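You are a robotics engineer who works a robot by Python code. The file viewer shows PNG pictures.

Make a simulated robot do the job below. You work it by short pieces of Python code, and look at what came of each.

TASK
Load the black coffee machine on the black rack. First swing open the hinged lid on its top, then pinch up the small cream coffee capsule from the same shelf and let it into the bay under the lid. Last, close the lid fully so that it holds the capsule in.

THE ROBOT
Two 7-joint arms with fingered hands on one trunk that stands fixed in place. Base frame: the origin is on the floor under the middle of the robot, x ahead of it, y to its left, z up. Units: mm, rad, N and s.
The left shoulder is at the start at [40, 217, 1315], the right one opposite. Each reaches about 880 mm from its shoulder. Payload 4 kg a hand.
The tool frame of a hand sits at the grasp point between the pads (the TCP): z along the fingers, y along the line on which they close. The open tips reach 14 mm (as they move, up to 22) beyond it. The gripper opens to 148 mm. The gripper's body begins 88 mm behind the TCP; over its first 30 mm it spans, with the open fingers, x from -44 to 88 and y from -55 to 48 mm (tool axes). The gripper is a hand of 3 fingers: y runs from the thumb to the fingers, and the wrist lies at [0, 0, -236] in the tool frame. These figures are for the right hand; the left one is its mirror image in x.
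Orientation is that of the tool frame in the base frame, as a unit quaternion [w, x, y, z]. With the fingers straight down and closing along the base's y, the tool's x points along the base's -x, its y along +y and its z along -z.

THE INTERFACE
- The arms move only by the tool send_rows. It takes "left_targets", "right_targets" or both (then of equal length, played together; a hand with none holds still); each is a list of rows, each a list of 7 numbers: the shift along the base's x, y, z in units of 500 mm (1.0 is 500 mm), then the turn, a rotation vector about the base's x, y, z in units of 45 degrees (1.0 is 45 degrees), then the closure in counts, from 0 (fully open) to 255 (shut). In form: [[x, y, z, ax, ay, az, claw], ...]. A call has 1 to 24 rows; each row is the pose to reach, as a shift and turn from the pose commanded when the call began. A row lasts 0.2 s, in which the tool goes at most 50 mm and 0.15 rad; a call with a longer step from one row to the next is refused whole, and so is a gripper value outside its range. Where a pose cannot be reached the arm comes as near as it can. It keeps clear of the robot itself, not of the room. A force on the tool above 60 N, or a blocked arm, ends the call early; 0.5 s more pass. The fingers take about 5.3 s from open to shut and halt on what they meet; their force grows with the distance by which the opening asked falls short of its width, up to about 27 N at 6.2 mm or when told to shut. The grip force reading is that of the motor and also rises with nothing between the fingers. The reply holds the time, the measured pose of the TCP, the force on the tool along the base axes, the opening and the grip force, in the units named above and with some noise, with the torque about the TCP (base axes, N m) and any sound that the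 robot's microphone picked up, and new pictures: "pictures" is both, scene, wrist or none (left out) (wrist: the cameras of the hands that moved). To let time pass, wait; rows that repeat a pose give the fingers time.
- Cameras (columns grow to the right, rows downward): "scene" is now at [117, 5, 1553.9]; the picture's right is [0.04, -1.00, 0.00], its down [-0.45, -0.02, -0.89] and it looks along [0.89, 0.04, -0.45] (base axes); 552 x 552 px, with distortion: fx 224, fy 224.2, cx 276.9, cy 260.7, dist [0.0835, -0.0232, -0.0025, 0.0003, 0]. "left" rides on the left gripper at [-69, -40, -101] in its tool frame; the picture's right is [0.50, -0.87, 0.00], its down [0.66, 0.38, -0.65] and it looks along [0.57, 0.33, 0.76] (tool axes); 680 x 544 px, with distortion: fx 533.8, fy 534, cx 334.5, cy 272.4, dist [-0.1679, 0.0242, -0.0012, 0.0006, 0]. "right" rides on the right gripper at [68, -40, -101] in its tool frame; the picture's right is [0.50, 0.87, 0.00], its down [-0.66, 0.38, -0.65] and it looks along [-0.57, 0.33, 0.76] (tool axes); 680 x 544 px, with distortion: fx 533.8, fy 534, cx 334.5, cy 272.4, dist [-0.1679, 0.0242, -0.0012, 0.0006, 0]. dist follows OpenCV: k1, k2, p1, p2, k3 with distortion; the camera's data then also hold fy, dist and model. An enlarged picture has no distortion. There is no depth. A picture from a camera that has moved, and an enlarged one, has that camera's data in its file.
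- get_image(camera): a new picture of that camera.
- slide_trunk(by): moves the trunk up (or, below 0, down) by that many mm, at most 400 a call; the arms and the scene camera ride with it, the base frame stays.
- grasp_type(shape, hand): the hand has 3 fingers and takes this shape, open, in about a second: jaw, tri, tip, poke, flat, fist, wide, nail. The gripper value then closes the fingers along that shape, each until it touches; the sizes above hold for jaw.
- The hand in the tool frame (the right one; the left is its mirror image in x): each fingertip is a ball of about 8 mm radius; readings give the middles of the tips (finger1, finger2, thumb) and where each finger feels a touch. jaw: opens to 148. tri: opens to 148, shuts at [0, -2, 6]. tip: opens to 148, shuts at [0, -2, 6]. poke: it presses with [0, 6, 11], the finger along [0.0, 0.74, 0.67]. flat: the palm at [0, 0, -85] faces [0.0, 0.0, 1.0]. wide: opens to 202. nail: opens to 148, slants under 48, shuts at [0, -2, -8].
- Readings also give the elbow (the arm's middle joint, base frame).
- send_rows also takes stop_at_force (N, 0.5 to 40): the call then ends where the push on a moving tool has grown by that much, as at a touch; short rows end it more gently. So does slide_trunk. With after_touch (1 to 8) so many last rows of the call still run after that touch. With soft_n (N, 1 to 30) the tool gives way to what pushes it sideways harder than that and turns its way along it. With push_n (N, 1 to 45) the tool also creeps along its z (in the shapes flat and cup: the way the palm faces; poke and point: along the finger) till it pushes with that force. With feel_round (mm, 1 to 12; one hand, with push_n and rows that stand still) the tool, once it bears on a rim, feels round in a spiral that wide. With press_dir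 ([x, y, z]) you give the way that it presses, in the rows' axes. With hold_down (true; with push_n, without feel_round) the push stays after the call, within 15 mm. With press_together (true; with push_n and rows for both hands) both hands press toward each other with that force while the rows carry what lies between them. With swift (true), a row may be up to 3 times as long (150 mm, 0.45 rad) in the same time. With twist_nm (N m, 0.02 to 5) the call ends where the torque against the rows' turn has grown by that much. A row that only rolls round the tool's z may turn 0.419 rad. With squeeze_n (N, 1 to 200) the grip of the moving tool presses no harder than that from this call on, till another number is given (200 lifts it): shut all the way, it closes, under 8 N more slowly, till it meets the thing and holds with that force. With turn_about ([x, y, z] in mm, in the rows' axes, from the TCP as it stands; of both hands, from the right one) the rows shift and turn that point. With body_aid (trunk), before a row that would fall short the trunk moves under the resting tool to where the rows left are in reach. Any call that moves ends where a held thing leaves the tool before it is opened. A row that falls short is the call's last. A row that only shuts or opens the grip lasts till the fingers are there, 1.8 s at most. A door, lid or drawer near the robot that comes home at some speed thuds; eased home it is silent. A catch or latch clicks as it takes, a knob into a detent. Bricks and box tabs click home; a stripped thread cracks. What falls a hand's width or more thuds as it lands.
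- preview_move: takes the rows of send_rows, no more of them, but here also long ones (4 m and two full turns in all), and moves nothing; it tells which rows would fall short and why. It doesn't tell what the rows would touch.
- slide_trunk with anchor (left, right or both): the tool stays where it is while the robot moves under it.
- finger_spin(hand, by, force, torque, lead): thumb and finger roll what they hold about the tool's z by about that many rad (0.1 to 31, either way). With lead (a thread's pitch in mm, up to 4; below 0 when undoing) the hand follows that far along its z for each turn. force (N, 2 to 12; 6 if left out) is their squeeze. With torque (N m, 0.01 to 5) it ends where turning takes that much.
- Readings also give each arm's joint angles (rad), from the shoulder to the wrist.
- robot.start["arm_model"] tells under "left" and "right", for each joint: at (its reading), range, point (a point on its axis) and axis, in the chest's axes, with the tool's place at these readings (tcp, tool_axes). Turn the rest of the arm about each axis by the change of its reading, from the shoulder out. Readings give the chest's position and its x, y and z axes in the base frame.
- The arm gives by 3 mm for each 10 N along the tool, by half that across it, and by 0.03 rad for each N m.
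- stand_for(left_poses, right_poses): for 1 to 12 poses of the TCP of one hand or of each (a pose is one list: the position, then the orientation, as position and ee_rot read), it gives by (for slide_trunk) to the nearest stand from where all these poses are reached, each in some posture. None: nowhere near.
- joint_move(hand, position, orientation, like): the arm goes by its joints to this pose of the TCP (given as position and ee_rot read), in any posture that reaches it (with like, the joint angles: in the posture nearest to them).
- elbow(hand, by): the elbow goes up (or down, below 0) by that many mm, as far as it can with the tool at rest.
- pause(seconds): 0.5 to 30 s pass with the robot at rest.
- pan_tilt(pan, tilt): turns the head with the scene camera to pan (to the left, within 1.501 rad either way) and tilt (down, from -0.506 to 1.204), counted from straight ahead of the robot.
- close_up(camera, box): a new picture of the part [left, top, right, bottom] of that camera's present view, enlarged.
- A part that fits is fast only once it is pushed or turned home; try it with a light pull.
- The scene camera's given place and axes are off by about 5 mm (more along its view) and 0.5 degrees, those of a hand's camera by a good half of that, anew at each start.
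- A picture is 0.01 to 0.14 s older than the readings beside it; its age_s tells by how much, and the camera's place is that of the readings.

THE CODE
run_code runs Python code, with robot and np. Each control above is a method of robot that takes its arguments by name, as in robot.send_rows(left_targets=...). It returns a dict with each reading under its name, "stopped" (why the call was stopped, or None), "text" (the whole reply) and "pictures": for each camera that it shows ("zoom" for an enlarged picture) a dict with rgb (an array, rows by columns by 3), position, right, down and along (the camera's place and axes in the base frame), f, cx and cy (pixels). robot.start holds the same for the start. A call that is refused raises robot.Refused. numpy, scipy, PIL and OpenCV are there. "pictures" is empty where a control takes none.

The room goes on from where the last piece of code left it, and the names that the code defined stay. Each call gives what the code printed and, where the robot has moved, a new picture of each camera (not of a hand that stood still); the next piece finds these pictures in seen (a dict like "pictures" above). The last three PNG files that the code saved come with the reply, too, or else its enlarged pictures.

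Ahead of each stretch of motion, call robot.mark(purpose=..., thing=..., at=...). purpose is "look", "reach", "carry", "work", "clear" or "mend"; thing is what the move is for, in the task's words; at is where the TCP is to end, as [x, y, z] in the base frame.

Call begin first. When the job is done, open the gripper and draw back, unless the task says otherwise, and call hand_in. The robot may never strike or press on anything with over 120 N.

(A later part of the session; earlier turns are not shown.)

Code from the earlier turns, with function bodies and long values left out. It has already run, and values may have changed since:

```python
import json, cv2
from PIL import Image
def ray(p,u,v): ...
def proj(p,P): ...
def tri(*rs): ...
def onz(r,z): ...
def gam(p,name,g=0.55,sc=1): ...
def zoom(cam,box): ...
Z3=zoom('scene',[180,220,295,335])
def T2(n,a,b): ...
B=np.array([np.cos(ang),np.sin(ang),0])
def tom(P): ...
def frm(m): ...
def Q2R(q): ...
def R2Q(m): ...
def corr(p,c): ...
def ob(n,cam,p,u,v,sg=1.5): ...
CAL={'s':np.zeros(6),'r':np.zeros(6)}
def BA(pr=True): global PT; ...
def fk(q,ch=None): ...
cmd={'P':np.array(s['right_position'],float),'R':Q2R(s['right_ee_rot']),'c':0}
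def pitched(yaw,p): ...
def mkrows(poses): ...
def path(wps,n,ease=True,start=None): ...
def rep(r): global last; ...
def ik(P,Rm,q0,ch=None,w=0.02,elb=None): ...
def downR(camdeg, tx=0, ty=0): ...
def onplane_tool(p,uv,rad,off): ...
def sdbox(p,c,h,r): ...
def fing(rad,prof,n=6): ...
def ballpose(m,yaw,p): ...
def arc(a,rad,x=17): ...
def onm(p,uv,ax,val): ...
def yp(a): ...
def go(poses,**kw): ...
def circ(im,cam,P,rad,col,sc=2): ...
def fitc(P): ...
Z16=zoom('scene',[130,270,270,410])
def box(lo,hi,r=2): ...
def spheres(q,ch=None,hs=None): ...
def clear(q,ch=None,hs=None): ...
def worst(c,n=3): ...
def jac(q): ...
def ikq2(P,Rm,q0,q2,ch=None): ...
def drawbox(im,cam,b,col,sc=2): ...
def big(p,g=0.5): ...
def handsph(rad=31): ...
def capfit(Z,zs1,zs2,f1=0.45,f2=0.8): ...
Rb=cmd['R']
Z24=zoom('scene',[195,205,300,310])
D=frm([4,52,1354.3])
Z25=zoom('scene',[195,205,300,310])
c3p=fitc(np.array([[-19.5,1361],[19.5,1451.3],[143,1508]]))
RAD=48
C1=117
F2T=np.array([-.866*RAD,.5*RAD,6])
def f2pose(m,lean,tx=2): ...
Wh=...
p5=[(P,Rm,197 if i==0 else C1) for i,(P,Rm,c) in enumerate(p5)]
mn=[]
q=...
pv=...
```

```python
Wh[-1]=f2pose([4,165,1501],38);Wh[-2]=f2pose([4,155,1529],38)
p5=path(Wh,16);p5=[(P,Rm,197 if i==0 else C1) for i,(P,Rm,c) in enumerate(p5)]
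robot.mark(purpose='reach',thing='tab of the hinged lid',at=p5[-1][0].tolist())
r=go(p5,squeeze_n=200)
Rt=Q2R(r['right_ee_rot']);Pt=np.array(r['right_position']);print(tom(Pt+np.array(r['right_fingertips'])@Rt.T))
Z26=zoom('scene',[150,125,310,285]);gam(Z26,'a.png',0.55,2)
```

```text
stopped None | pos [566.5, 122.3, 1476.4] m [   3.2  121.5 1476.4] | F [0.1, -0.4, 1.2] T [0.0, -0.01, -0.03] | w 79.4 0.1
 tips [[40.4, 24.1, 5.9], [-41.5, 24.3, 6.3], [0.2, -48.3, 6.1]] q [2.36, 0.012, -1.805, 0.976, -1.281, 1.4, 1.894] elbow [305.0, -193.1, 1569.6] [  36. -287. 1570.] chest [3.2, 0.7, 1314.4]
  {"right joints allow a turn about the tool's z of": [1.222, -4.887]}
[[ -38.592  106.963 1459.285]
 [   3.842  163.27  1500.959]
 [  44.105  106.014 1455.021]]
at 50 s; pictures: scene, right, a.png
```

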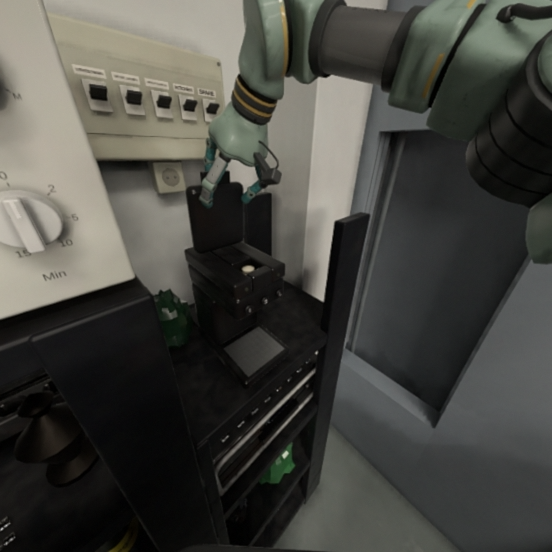

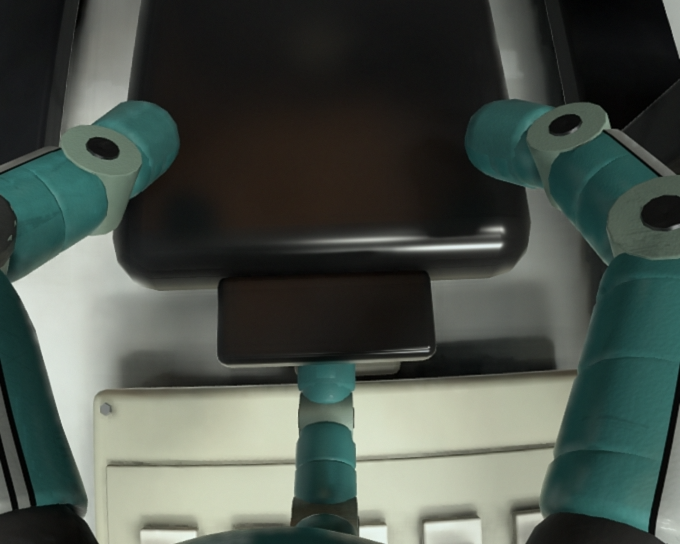

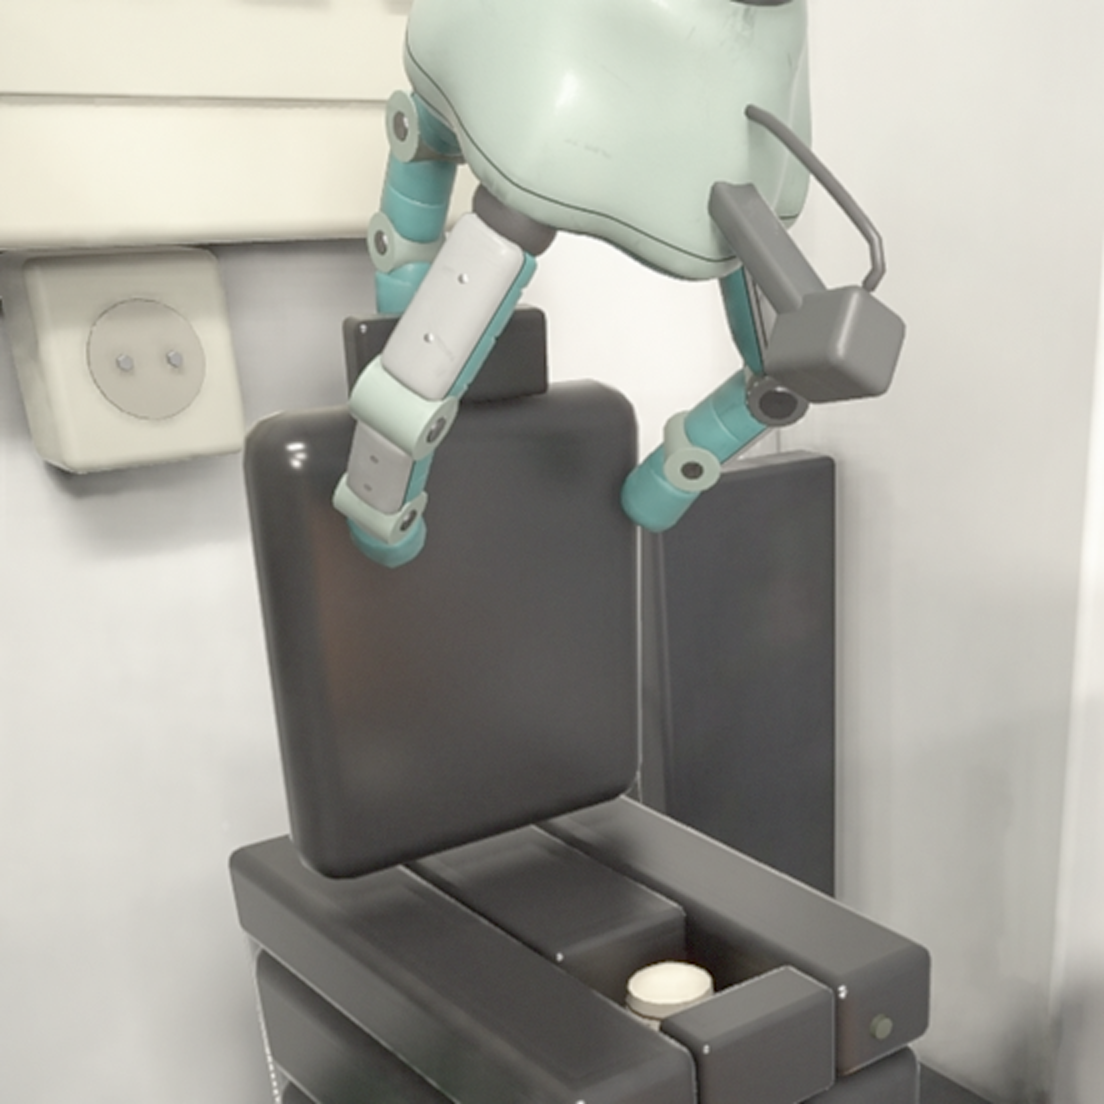

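```python
H=np.array([143.4,1344.2])
u=np.arange(1,17)/16;u=0.4*u+0.6*(3*u**2-2*u**3)
ps=[f2pose(arc(97-81.5*a,156,4),38-8*a) for a in u]
ps2=[f2pose([4,np.interp(z,[1370,1386],[-10,-7]),z],30) for z in [1383,1380.5,1378,1376,1374.5]+list(np.arange(1373,1361,-1.2))]
robot.mark(purpose='work',thing='hinged lid',at=f2pose([4,-10,1370],30)[0].tolist())
r=go(ps,pictures='both');gam(r['pictures']['right'],'b.png')
if not r['stopped'] and np.linalg.norm(r['right_ft_force'])<8:
    r=go(ps2,stop_at_force=9);print(r['text'])
Rt=Q2R(r['right_ee_rot']);Pt=np.array(r['right_position']);print(tom(Pt+np.array(r['right_fingertips'])@Rt.T))
Z27=zoom('scene',[180,220,295,335]);gam(Z27,'a.png',0.55,1)
```

```text
stopped None | pos [445.4, -4.2, 1367.5] m [   4.9  -53.7 1367.5] | F [0.2, -0.5, 0.6] T [0.04, 0.02, -0.04] | w 79.4 0.0
 tips [[40.4, 24.1, 5.9], [-41.5, 24.3, 6.3], [0.2, -48.3, 6.1]] q [2.452, 0.457, -1.864, 1.881, -1.354, 1.197, 2.325] elbow [260.4, -353.5, 1573.2] [ 116. -433. 1573.] chest [2.8, 0.2, 1316.2]
  {"right joints allow a turn about the tool's z of": [0.698, -5.236]}
stopped None | pos [442.8, -4.6, 1347.7] m [   3.3  -55.8 1347.7] | F [-1.9, -1.1, 5.7] T [0.18, -0.2, -0.03] | w 80.0 0.2
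 tips [[40.4, 24.1, 5.9], [-41.7, 25.3, 6.0], [0.2, -48.3, 6.1]] q [2.429, 0.471, -1.88, 1.944, -1.398, 1.138, 2.395] elbow [269.0, -357.4, 1563.7] [ 125. -430. 1564.] chest [1.0, -0.5, 1316.0]
  {'right_touch': [None, [-44.8, 21.9, 15.0], None], "right joints allow a turn about the tool's z of": [1.222, -5.411]}
clock: 57.7
left_position: [47.9, 243.6, 468.8]
left_ee_rot: [0.03, 0.811, 0.582, 0.052]
left_ft_force: [0.0, 0.0, 0.2]
left_torque: [-0.02, -0.02, -0.02]
left_gripper_width: 147.8
left_gripper_force: 0.1
left_shape: jaw
left_fingertips: [[-71.4, 41.2, 5.6], [70.4, 40.7, 6.4], [0.4, -82.3, 6.3]]
left_joint angles: [-0.386, 0.113, -0.197, 0.838, 0.061, -0.374, 0.026]
left_elbow: [-66.4, 253.1, 967.5]
right_position: [442.8, -4.6, 1347.7]
right_ee_rot: [0.196, -0.128, 0.956, 0.176]
right_ft_force: [-1.9, -1.1, 5.7]
right_torque: [0.18, -0.2, -0.03]
right_gripper_width: 80.0
right_gripper_force: 0.2
right_shape: tip
right_fingertips: [[40.4, 24.1, 5.9], [-41.7, 25.3, 6.0], [0.2, -48.3, 6.1]]
right_touch: [-, [-44.8, 21.9, 15.0], -]
right_joint angles: [2.429, 0.471, -1.88, 1.944, -1.398, 1.138, 2.395]
right_elbow: [269.0, -357.4, 1563.7]
right joints allow a turn about the tool's z of: [1.222, -5.411]
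trunk travel left (down, up): [-485.0, 21.0]
chest position: [1.0, -0.5, 1316.0]
chest axes: [[1.0, 0.0, -0.0011], [0.0, 1.0, 0.0002], [0.0011, -0.0002, 1.0]]
head pan, tilt: [0.044, 0.469]
[[ -38.356  -72.646 1332.557]
 [   2.849  -10.697 1367.29 ]
 [  44.353  -73.527 1328.529]]
at 58 s; pictures: scene, right, b.png, a.png
```

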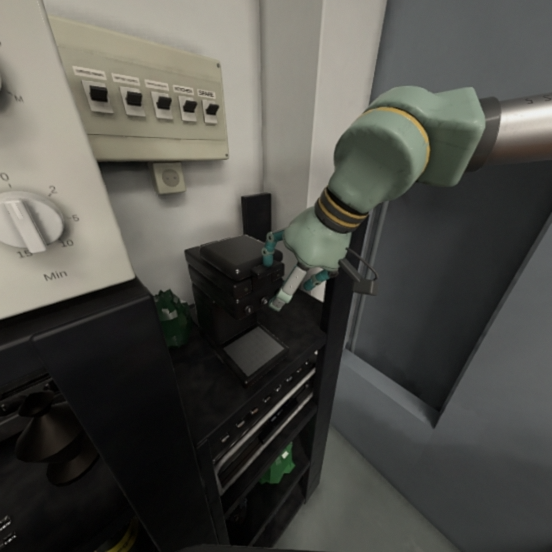

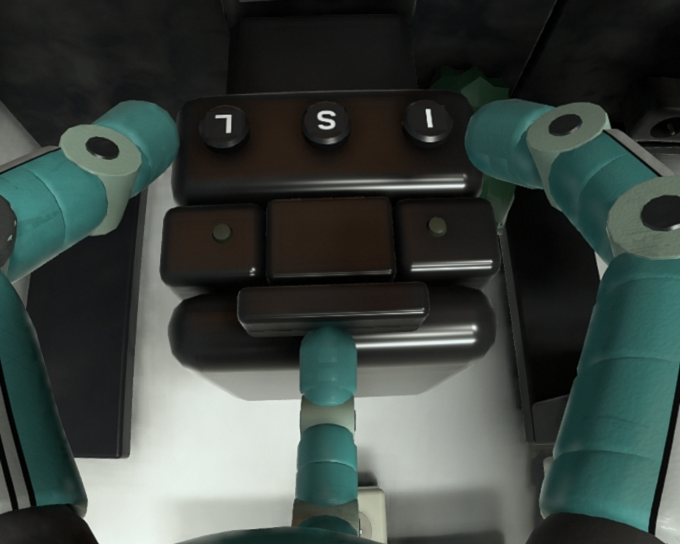

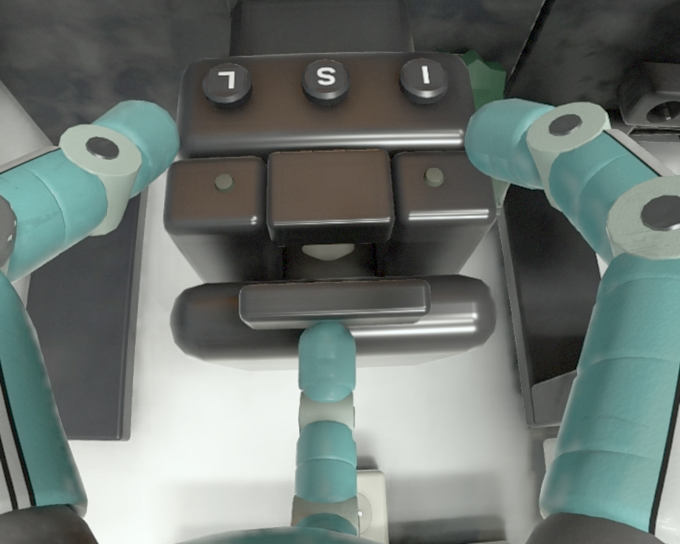

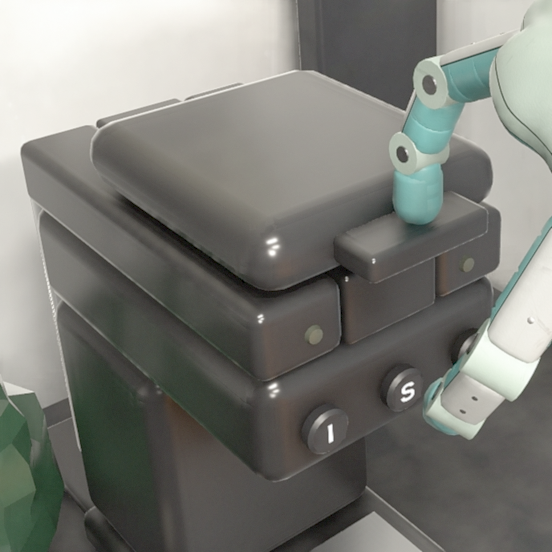

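```python
E=(frm([4,-115,1450]),cmd['R'],0)
robot.mark(purpose='clear',thing='hinged lid',at=E[0].tolist())
ps=path([(frm([4,-66,1388]),cmd['R'],0),E],13);ps=[(P,Rm,C1 if i==0 else 0) for i,(P,Rm,c) in enumerate(ps)]
r=go(ps)
Z28=zoom('scene',[180,220,295,335])
Image.fromarray(np.hstack([(255*(z['rgb']/255.)**0.55).astype(np.uint8) for z in (Z3,Z28)])).save('a.png')
def shift(a,b,bx):
    A=cv2.cvtColor(a['rgb'],cv2.COLOR_RGB2GRAY);Bq=cv2.cvtColor(b['rgb'],cv2.COLOR_RGB2GRAY);x0,y0,x1,y1=bx
    m=cv2.matchTemplate(Bq[y0-15:y1+15,x0-15:x1+15],A[y0:y1,x0:x1],cv2.TM_CCOEFF_NORMED);_,v,_,l=cv2.minMaxLoc(m);return l[0]-15,l[1]-15,round(v,2)
for n,bx in [('lid corner',(255,225,300,270)),('tab',(335,228,400,280)),('body',(245,300,335,400)),('button',(305,405,350,455))]: print(n,shift(Z3,Z28,bx))
Z29=zoom('scene',[130,270,270,410]);print('green',shift(Z16,Z29,(110,70,240,300)),'machine',shift(Z16,Z29,(380,40,490,200)))
```

```text
stopped None | pos [402.6, -47.7, 1449.5] m [   4.6 -114.7 1449.5] | F [-0.4, -0.3, 0.1] T [-0.03, 0.02, 0.0] | w 147.7 0.1
 tips [[71.0, 41.3, 5.9], [-70.7, 41.4, 5.7], [0.4, -81.5, 6.3]] q [2.604, 0.56, -1.799, 1.815, -1.26, 1.449, 2.129] elbow [211.9, -384.9, 1590.7] [ 104. -489. 1591.] chest [1.8, 0.2, 1315.6]
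  {"right joints allow a turn about the tool's z of": [1.222, -5.061]}
lid corner (-7, -15, 0.13)
tab (15, -11, 0.27)
body (-3, 2, 0.97)
button (-3, 1, 0.99)
green (0, 1, 1.0) machine (0, 1, 0.97)
at 61 s; pictures: scene, right, a.png
```

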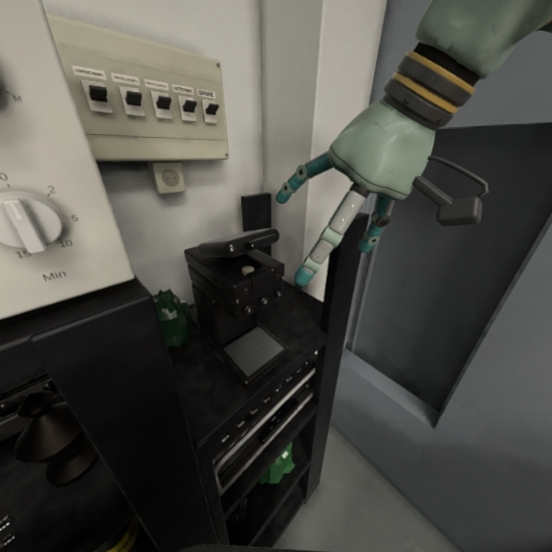

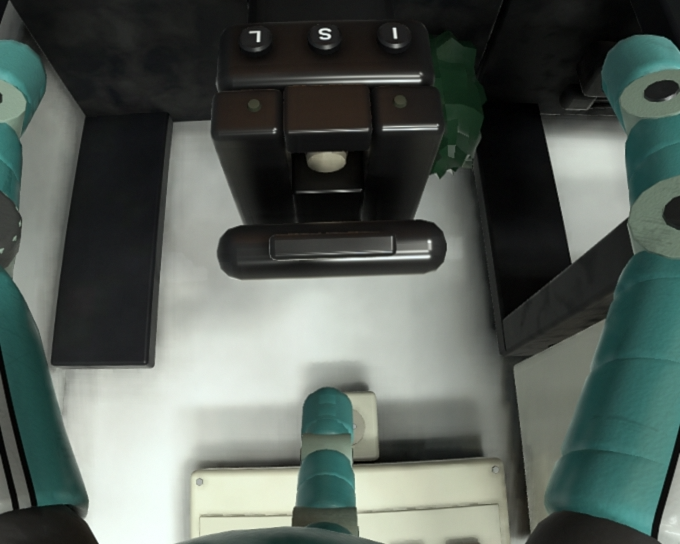

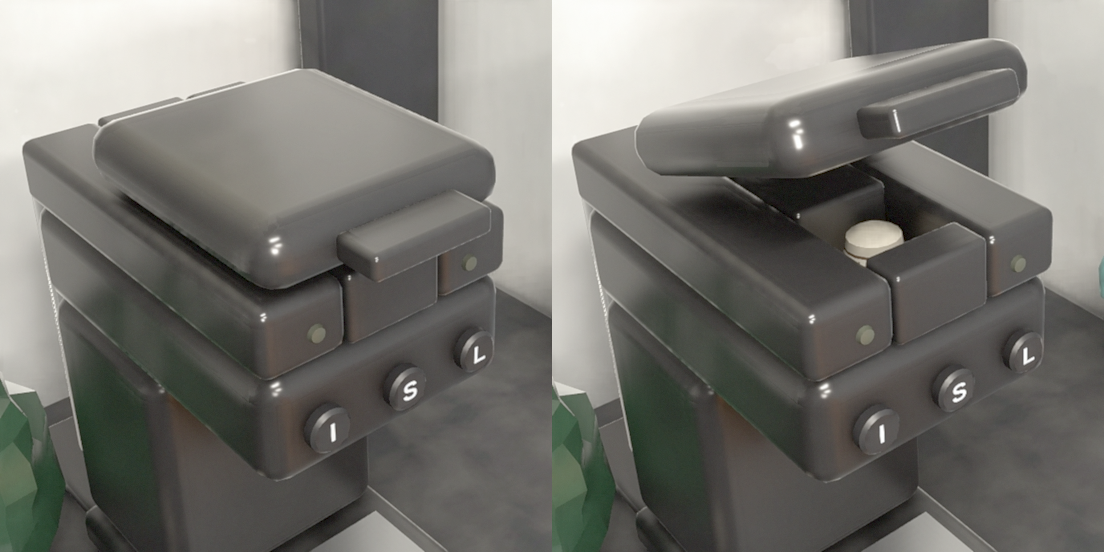

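```python
print(last['text'].split('right_position')[1])
Z30=zoom('scene',[180,220,295,335]);print(shift(Z28,Z30,(300,90,380,145)))
c30=corr(Z30,CAL['s']);t=onm(c30,(342,108),0,-26.5);print(t,np.degrees(np.arctan2(t[2]-H[1],H[0]-t[1])-np.arctan2(1361-H[1],H[0]+19.5)))
Z31=zoom('right',[190,70,470,294]);gam(Z31,'a.png',0.45,2)
gam(Z30,'b.png',0.45,2)
for n,bx in [('lid corner',(255,225,300,270)),('tab',(335,228,390,280)),('body',(245,300,335,400)),('button',(305,405,350,455))]: print('pressed vs start',n,shift(Z3,Z27,bx))
```

```text
: [402.6, -47.7, 1449.5]
right_ee_rot: [0.194, -0.127, 0.957, 0.173]
right_ft_force: [-0.4, -0.3, 0.1]
right_torque: [-0.03, 0.02, 0.0]
right_gripper_width: 147.7
right_gripper_force: 0.1
right_shape: tip
right_fingertips: [[71.0, 41.3, 5.9], [-70.7, 41.4, 5.7], [0.4, -81.5, 6.3]]
right_joint angles: [2.604, 0.56, -1.799, 1.815, -1.26, 1.449, 2.129]
right_elbow: [211.9, -384.9, 1590.7]
right joints allow a turn about the tool's z of: [1.222, -5.061]
trunk travel left (down, up): [-485.0, 21.0]
chest position: [1.8, 0.2, 1315.6]
chest axes: [[1.0, 0.0, -0.0016], [0.0, 1.0, 0.0003], [0.0016, -0.0003, 1.0]]
head pan, tilt: [0.044, 0.469]
(0, 0, 1.0)
[ -26.5     -5.674 1414.154] 19.250623036939732
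pressed vs start lid corner (-2, 1, 0.98)
pressed vs start tab (-3, 1, 0.99)
pressed vs start body (-2, 1, 0.97)
pressed vs start button (-3, 1, 0.97)
at 61 s; pictures: a.png, b.png
```

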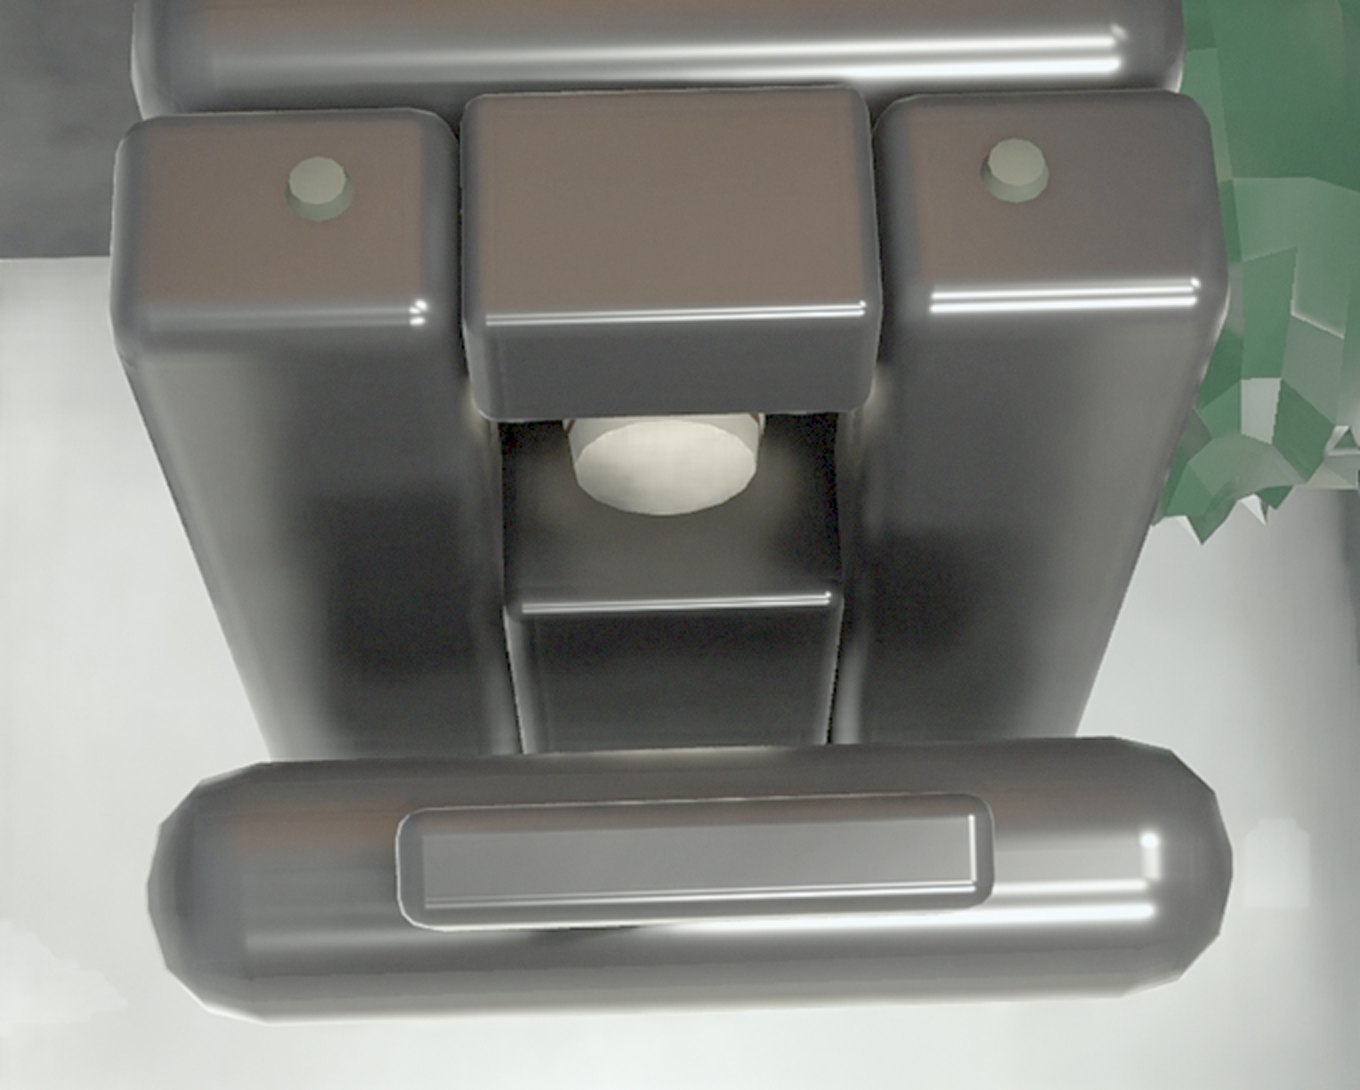

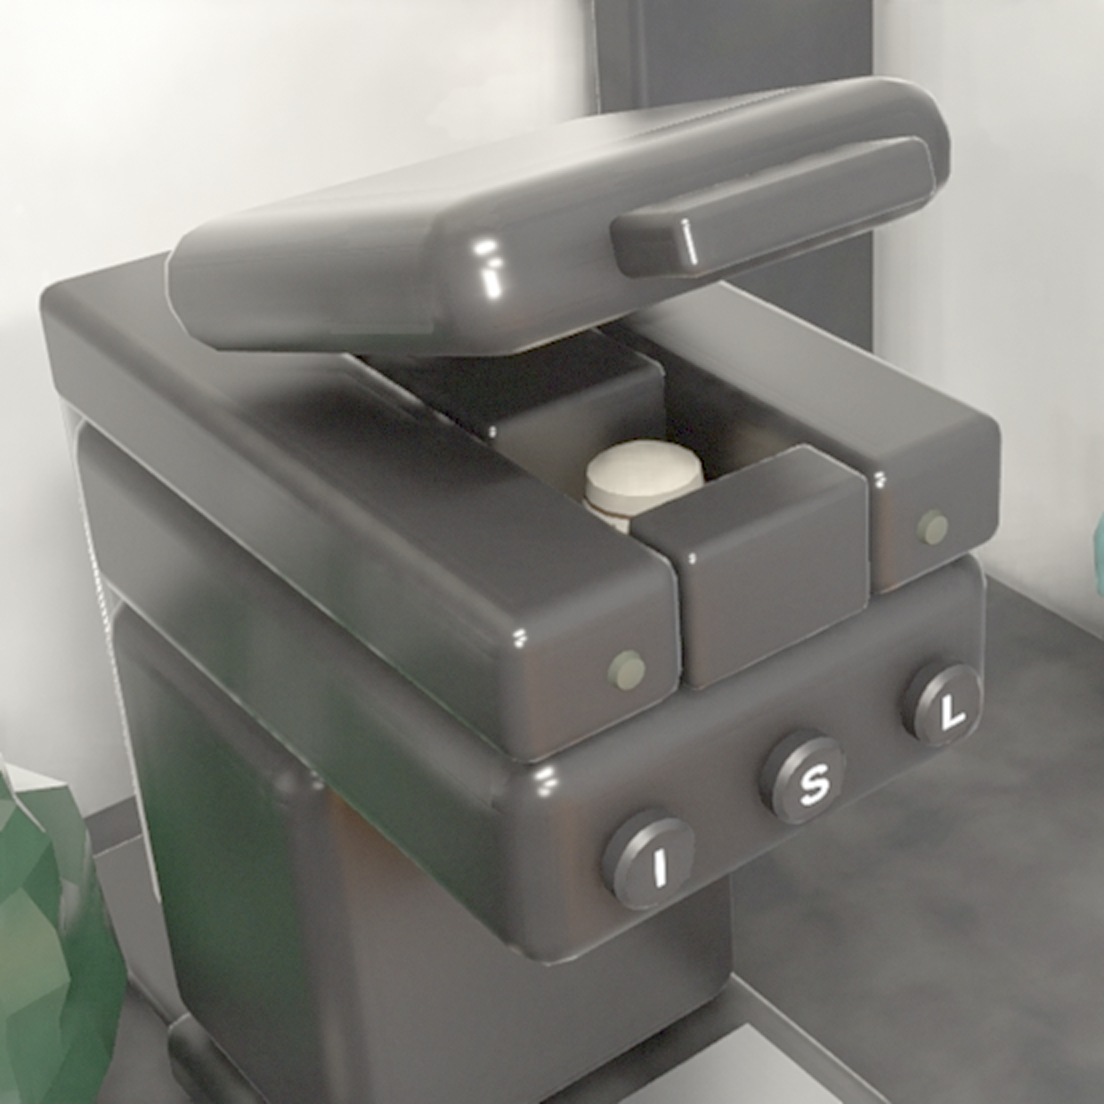

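```python
F2T=np.array([-71,41,6.]);C1=0
ps=path([f2pose([4,10,1466],30),f2pose(arc(41,125,4),30),f2pose(arc(31,125,4),30),f2pose(arc(19.5,125,4),30)],13)
ps2=[f2pose([4,23.5,z],30) for z in [1383.5,1381,1379]+list(np.arange(1377.5,1358,-1.3))]
robot.mark(purpose='mend',thing='hinged lid',at=f2pose([4,23.5,1378],30)[0].tolist())
r=go(ps,pictures='both');gam(r['pictures']['right'],'b.png');print(r['text'].split('head pan')[1])
if not r['stopped'] and np.linalg.norm(r['right_ft_force'])<8:
    r=go(ps2,stop_at_force=14);print(r['text'].split('head pan')[1])
Rt=Q2R(r['right_ee_rot']);Pt=np.array(r['right_position']);print(tom(Pt+np.array(r['right_fingertips'])@Rt.T))
Z32=zoom('scene',[180,220,295,335]);gam(Z32,'a.png',0.55,1)
BX=[('lid corner',(255,225,300,270)),('tab',(335,228,390,280)),('body',(245,300,335,400)),('button',(305,405,350,455))]
for n,bx in BX: print(n,shift(Z3,Z32,bx))
```

```text
stopped None | pos [447.3, 1.2, 1349.8] m [   2.4  -48.5 1349.8] | F [0.1, 0.6, 0.3] T [0.02, -0.06, 0.05] | w 147.9 0.1
 tips [[71.0, 41.3, 5.9], [-70.7, 41.4, 5.7], [0.4, -81.5, 6.3]] q [2.429, 0.452, -1.878, 1.913, -1.386, 1.152, 2.374] elbow [268.6, -352.9, 1568.8] [ 122. -427. 1569.] chest [2.9, -0.4, 1314.9]
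  {'right_touch': [None, [-67.8, 39.1, 11.6], None], "right joints allow a turn about the tool's z of": [0.698, -5.236]}
, tilt: [0.044, 0.469]
stopped None | pos [446.7, -0.6, 1332.6] m [   3.3  -50.2 1332.6] | F [-0.5, -0.7, 12.1] T [0.72, -0.77, -0.01] | w 147.9 0.0
 tips [[71.0, 41.3, 5.9], [-74.6, 42.9, 3.9], [0.4, -81.5, 6.3]] q [2.405, 0.476, -1.894, 1.99, -1.456, 1.065, 2.473] elbow [273.7, -359.0, 1559.2] [ 130. -428. 1559.] chest [0.3, -1.5, 1314.8]
  {'right_touch': [None, [-72.8, 41.9, 7.3], None], "right joints allow a turn about the tool's z of": [0.524, -5.411]}
, tilt: [0.044, 0.469]
[[ -68.867  -81.654 1308.391]
 [   4.851   24.612 1375.317]
 [  72.668  -81.397 1302.731]]
lid corner (-3, 0, 0.99)
tab (-4, 1, 0.83)
body (-3, 0, 0.98)
button (-3, 0, 0.99)
at 68 s; pictures: scene, right, b.png, a.png
```

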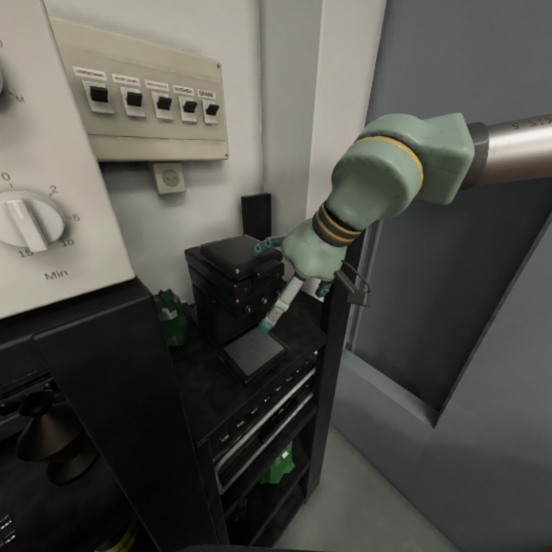

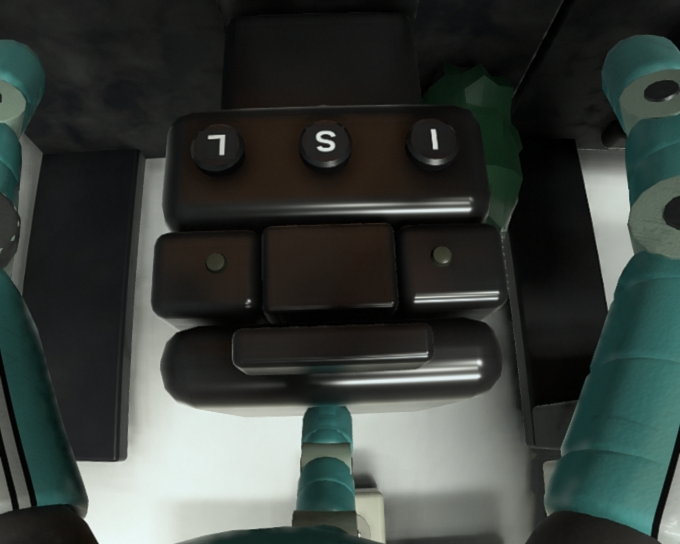

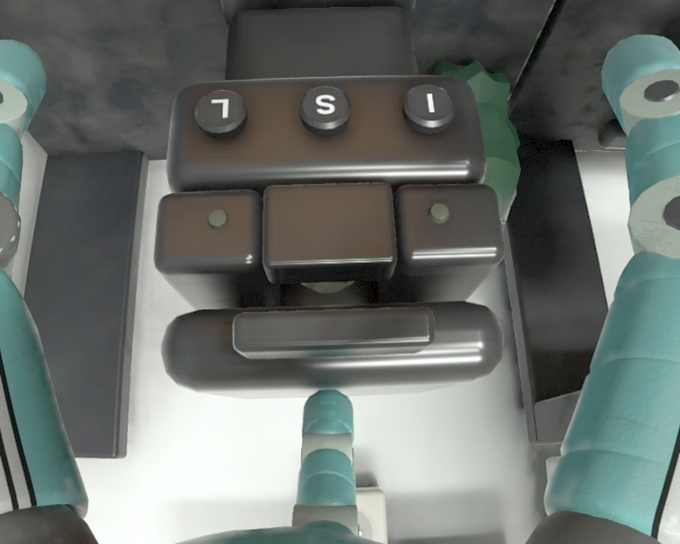

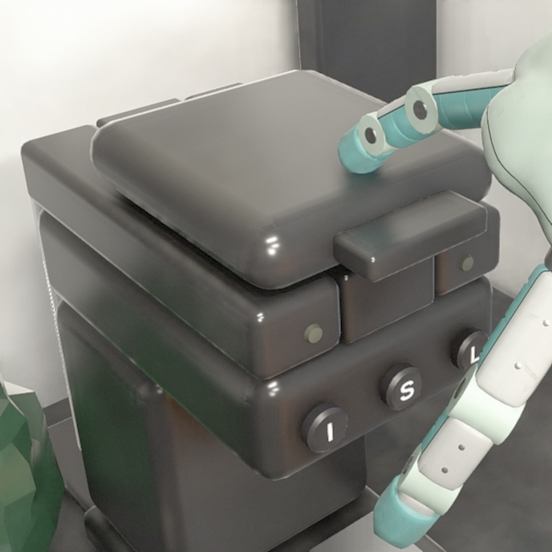

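```python
E=(frm([4,-95,1410]),cmd['R'],0)
robot.mark(purpose='clear',thing='hinged lid',at=E[0].tolist())
r=go(path([(cmd['P']+[0,0,20],cmd['R'],0),(cmd['P']+[0,0,42]-4*B,cmd['R'],0),E],10));print(r['text'].split('head pan')[1])
Z33=zoom('scene',[180,220,295,335])
Image.fromarray(np.hstack([(255*(z['rgb']/255.)**0.55).astype(np.uint8) for z in (Z3,Z33)])).save('a.png')
for n,bx in BX: print(n,shift(Z3,Z33,bx))
```

```text
stopped None | pos [415.3, -33.4, 1409.6] m [   3.7  -95.6 1409.6] | F [-0.6, -0.9, -0.1] T [0.0, -0.01, 0.02] | w 147.9 0.0
 tips [[71.0, 41.3, 5.9], [-69.8, 41.1, 6.3], [0.4, -81.5, 6.3]] q [2.541, 0.541, -1.819, 1.888, -1.3, 1.332, 2.234] elbow [231.7, -381.5, 1582.0] [ 115. -473. 1582.] chest [2.2, 0.1, 1315.0]
  {"right joints allow a turn about the tool's z of": [1.222, -5.236]}
, tilt: [0.044, 0.469]
lid corner (-3, 1, 0.98)
tab (-3, 1, 0.99)
body (-3, 1, 0.99)
button (-3, 1, 0.99)
at 71 s; pictures: scene, right, a.png
```

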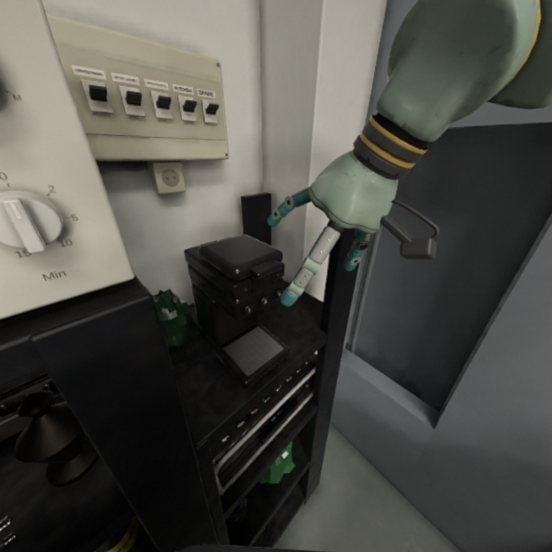

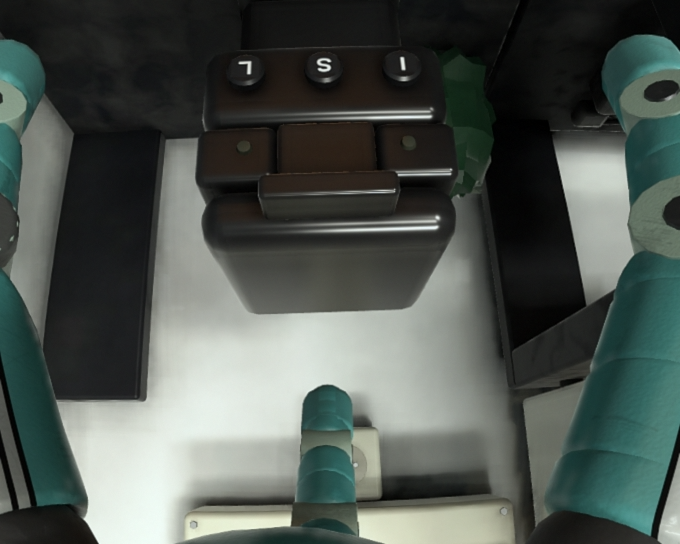

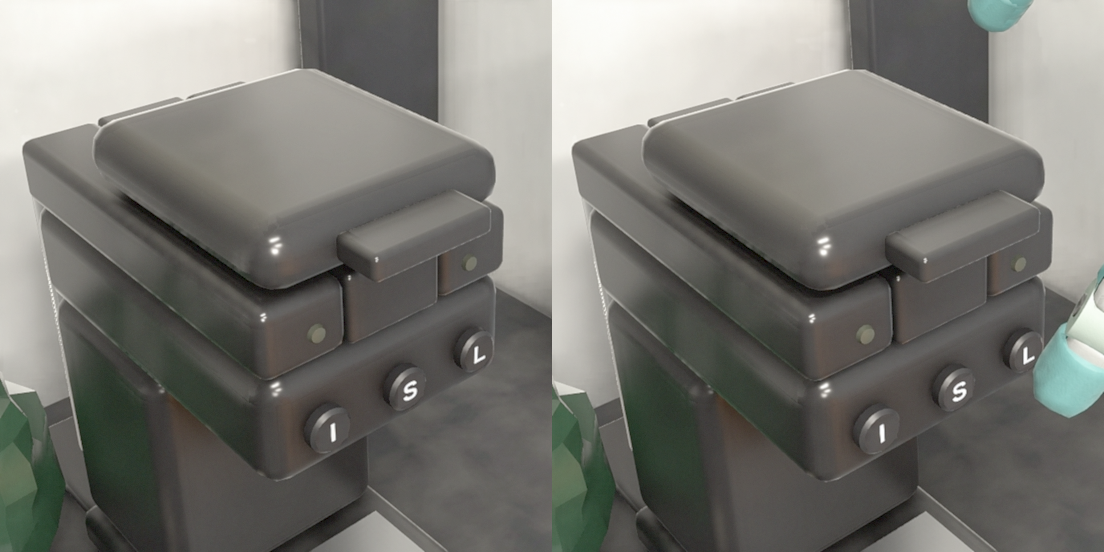

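```python
r=robot.pause(seconds=2)
Z34=zoom('scene',[180,220,295,335])
for n,bx in BX: print(n,shift(Z3,Z34,bx))
Z35=zoom('scene',[130,270,270,410]);print('green',shift(Z16,Z35,(110,70,240,300)))
```

```text
lid corner (-3, 1, 0.99)
tab (-3, 1, 1.0)
body (-3, 1, 0.99)
button (-3, 1, 0.97)
green (0, 0, 1.0)
at 73 s; pictures: scene, 099_zoom.png, 100_zoom.png
```

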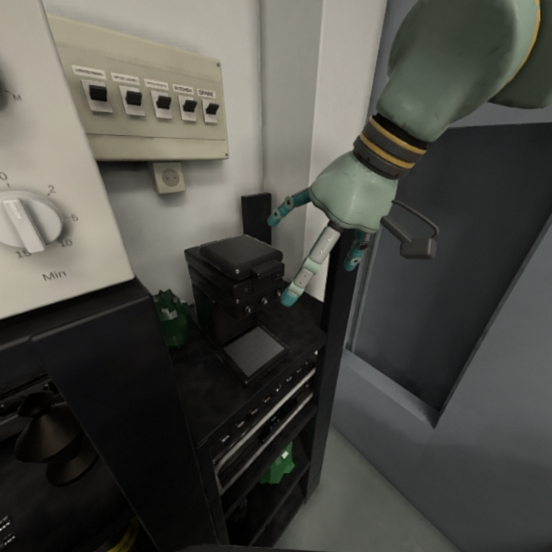

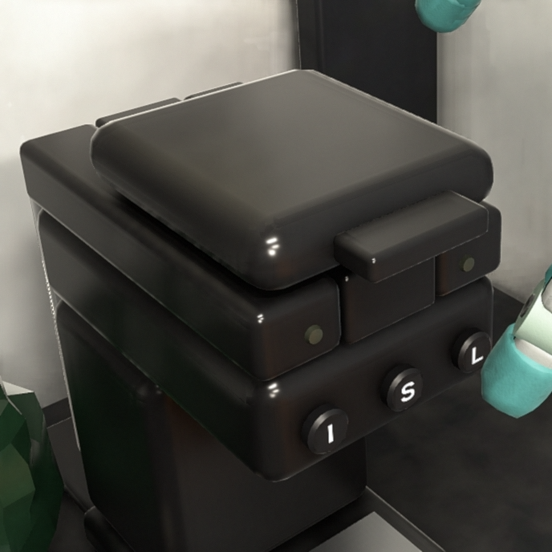

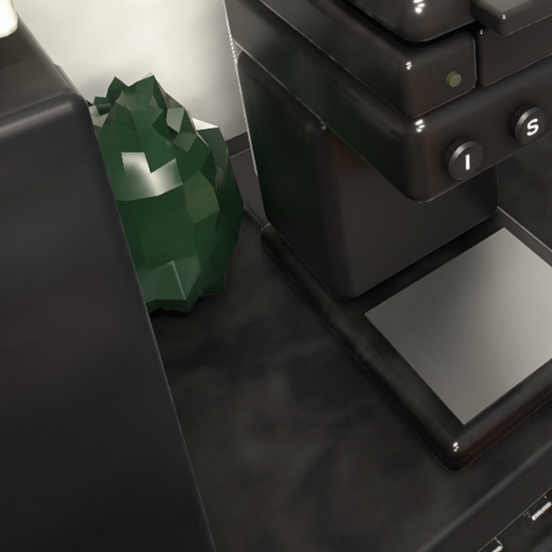

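Request:
hand_in()

```text
Handed in.
```

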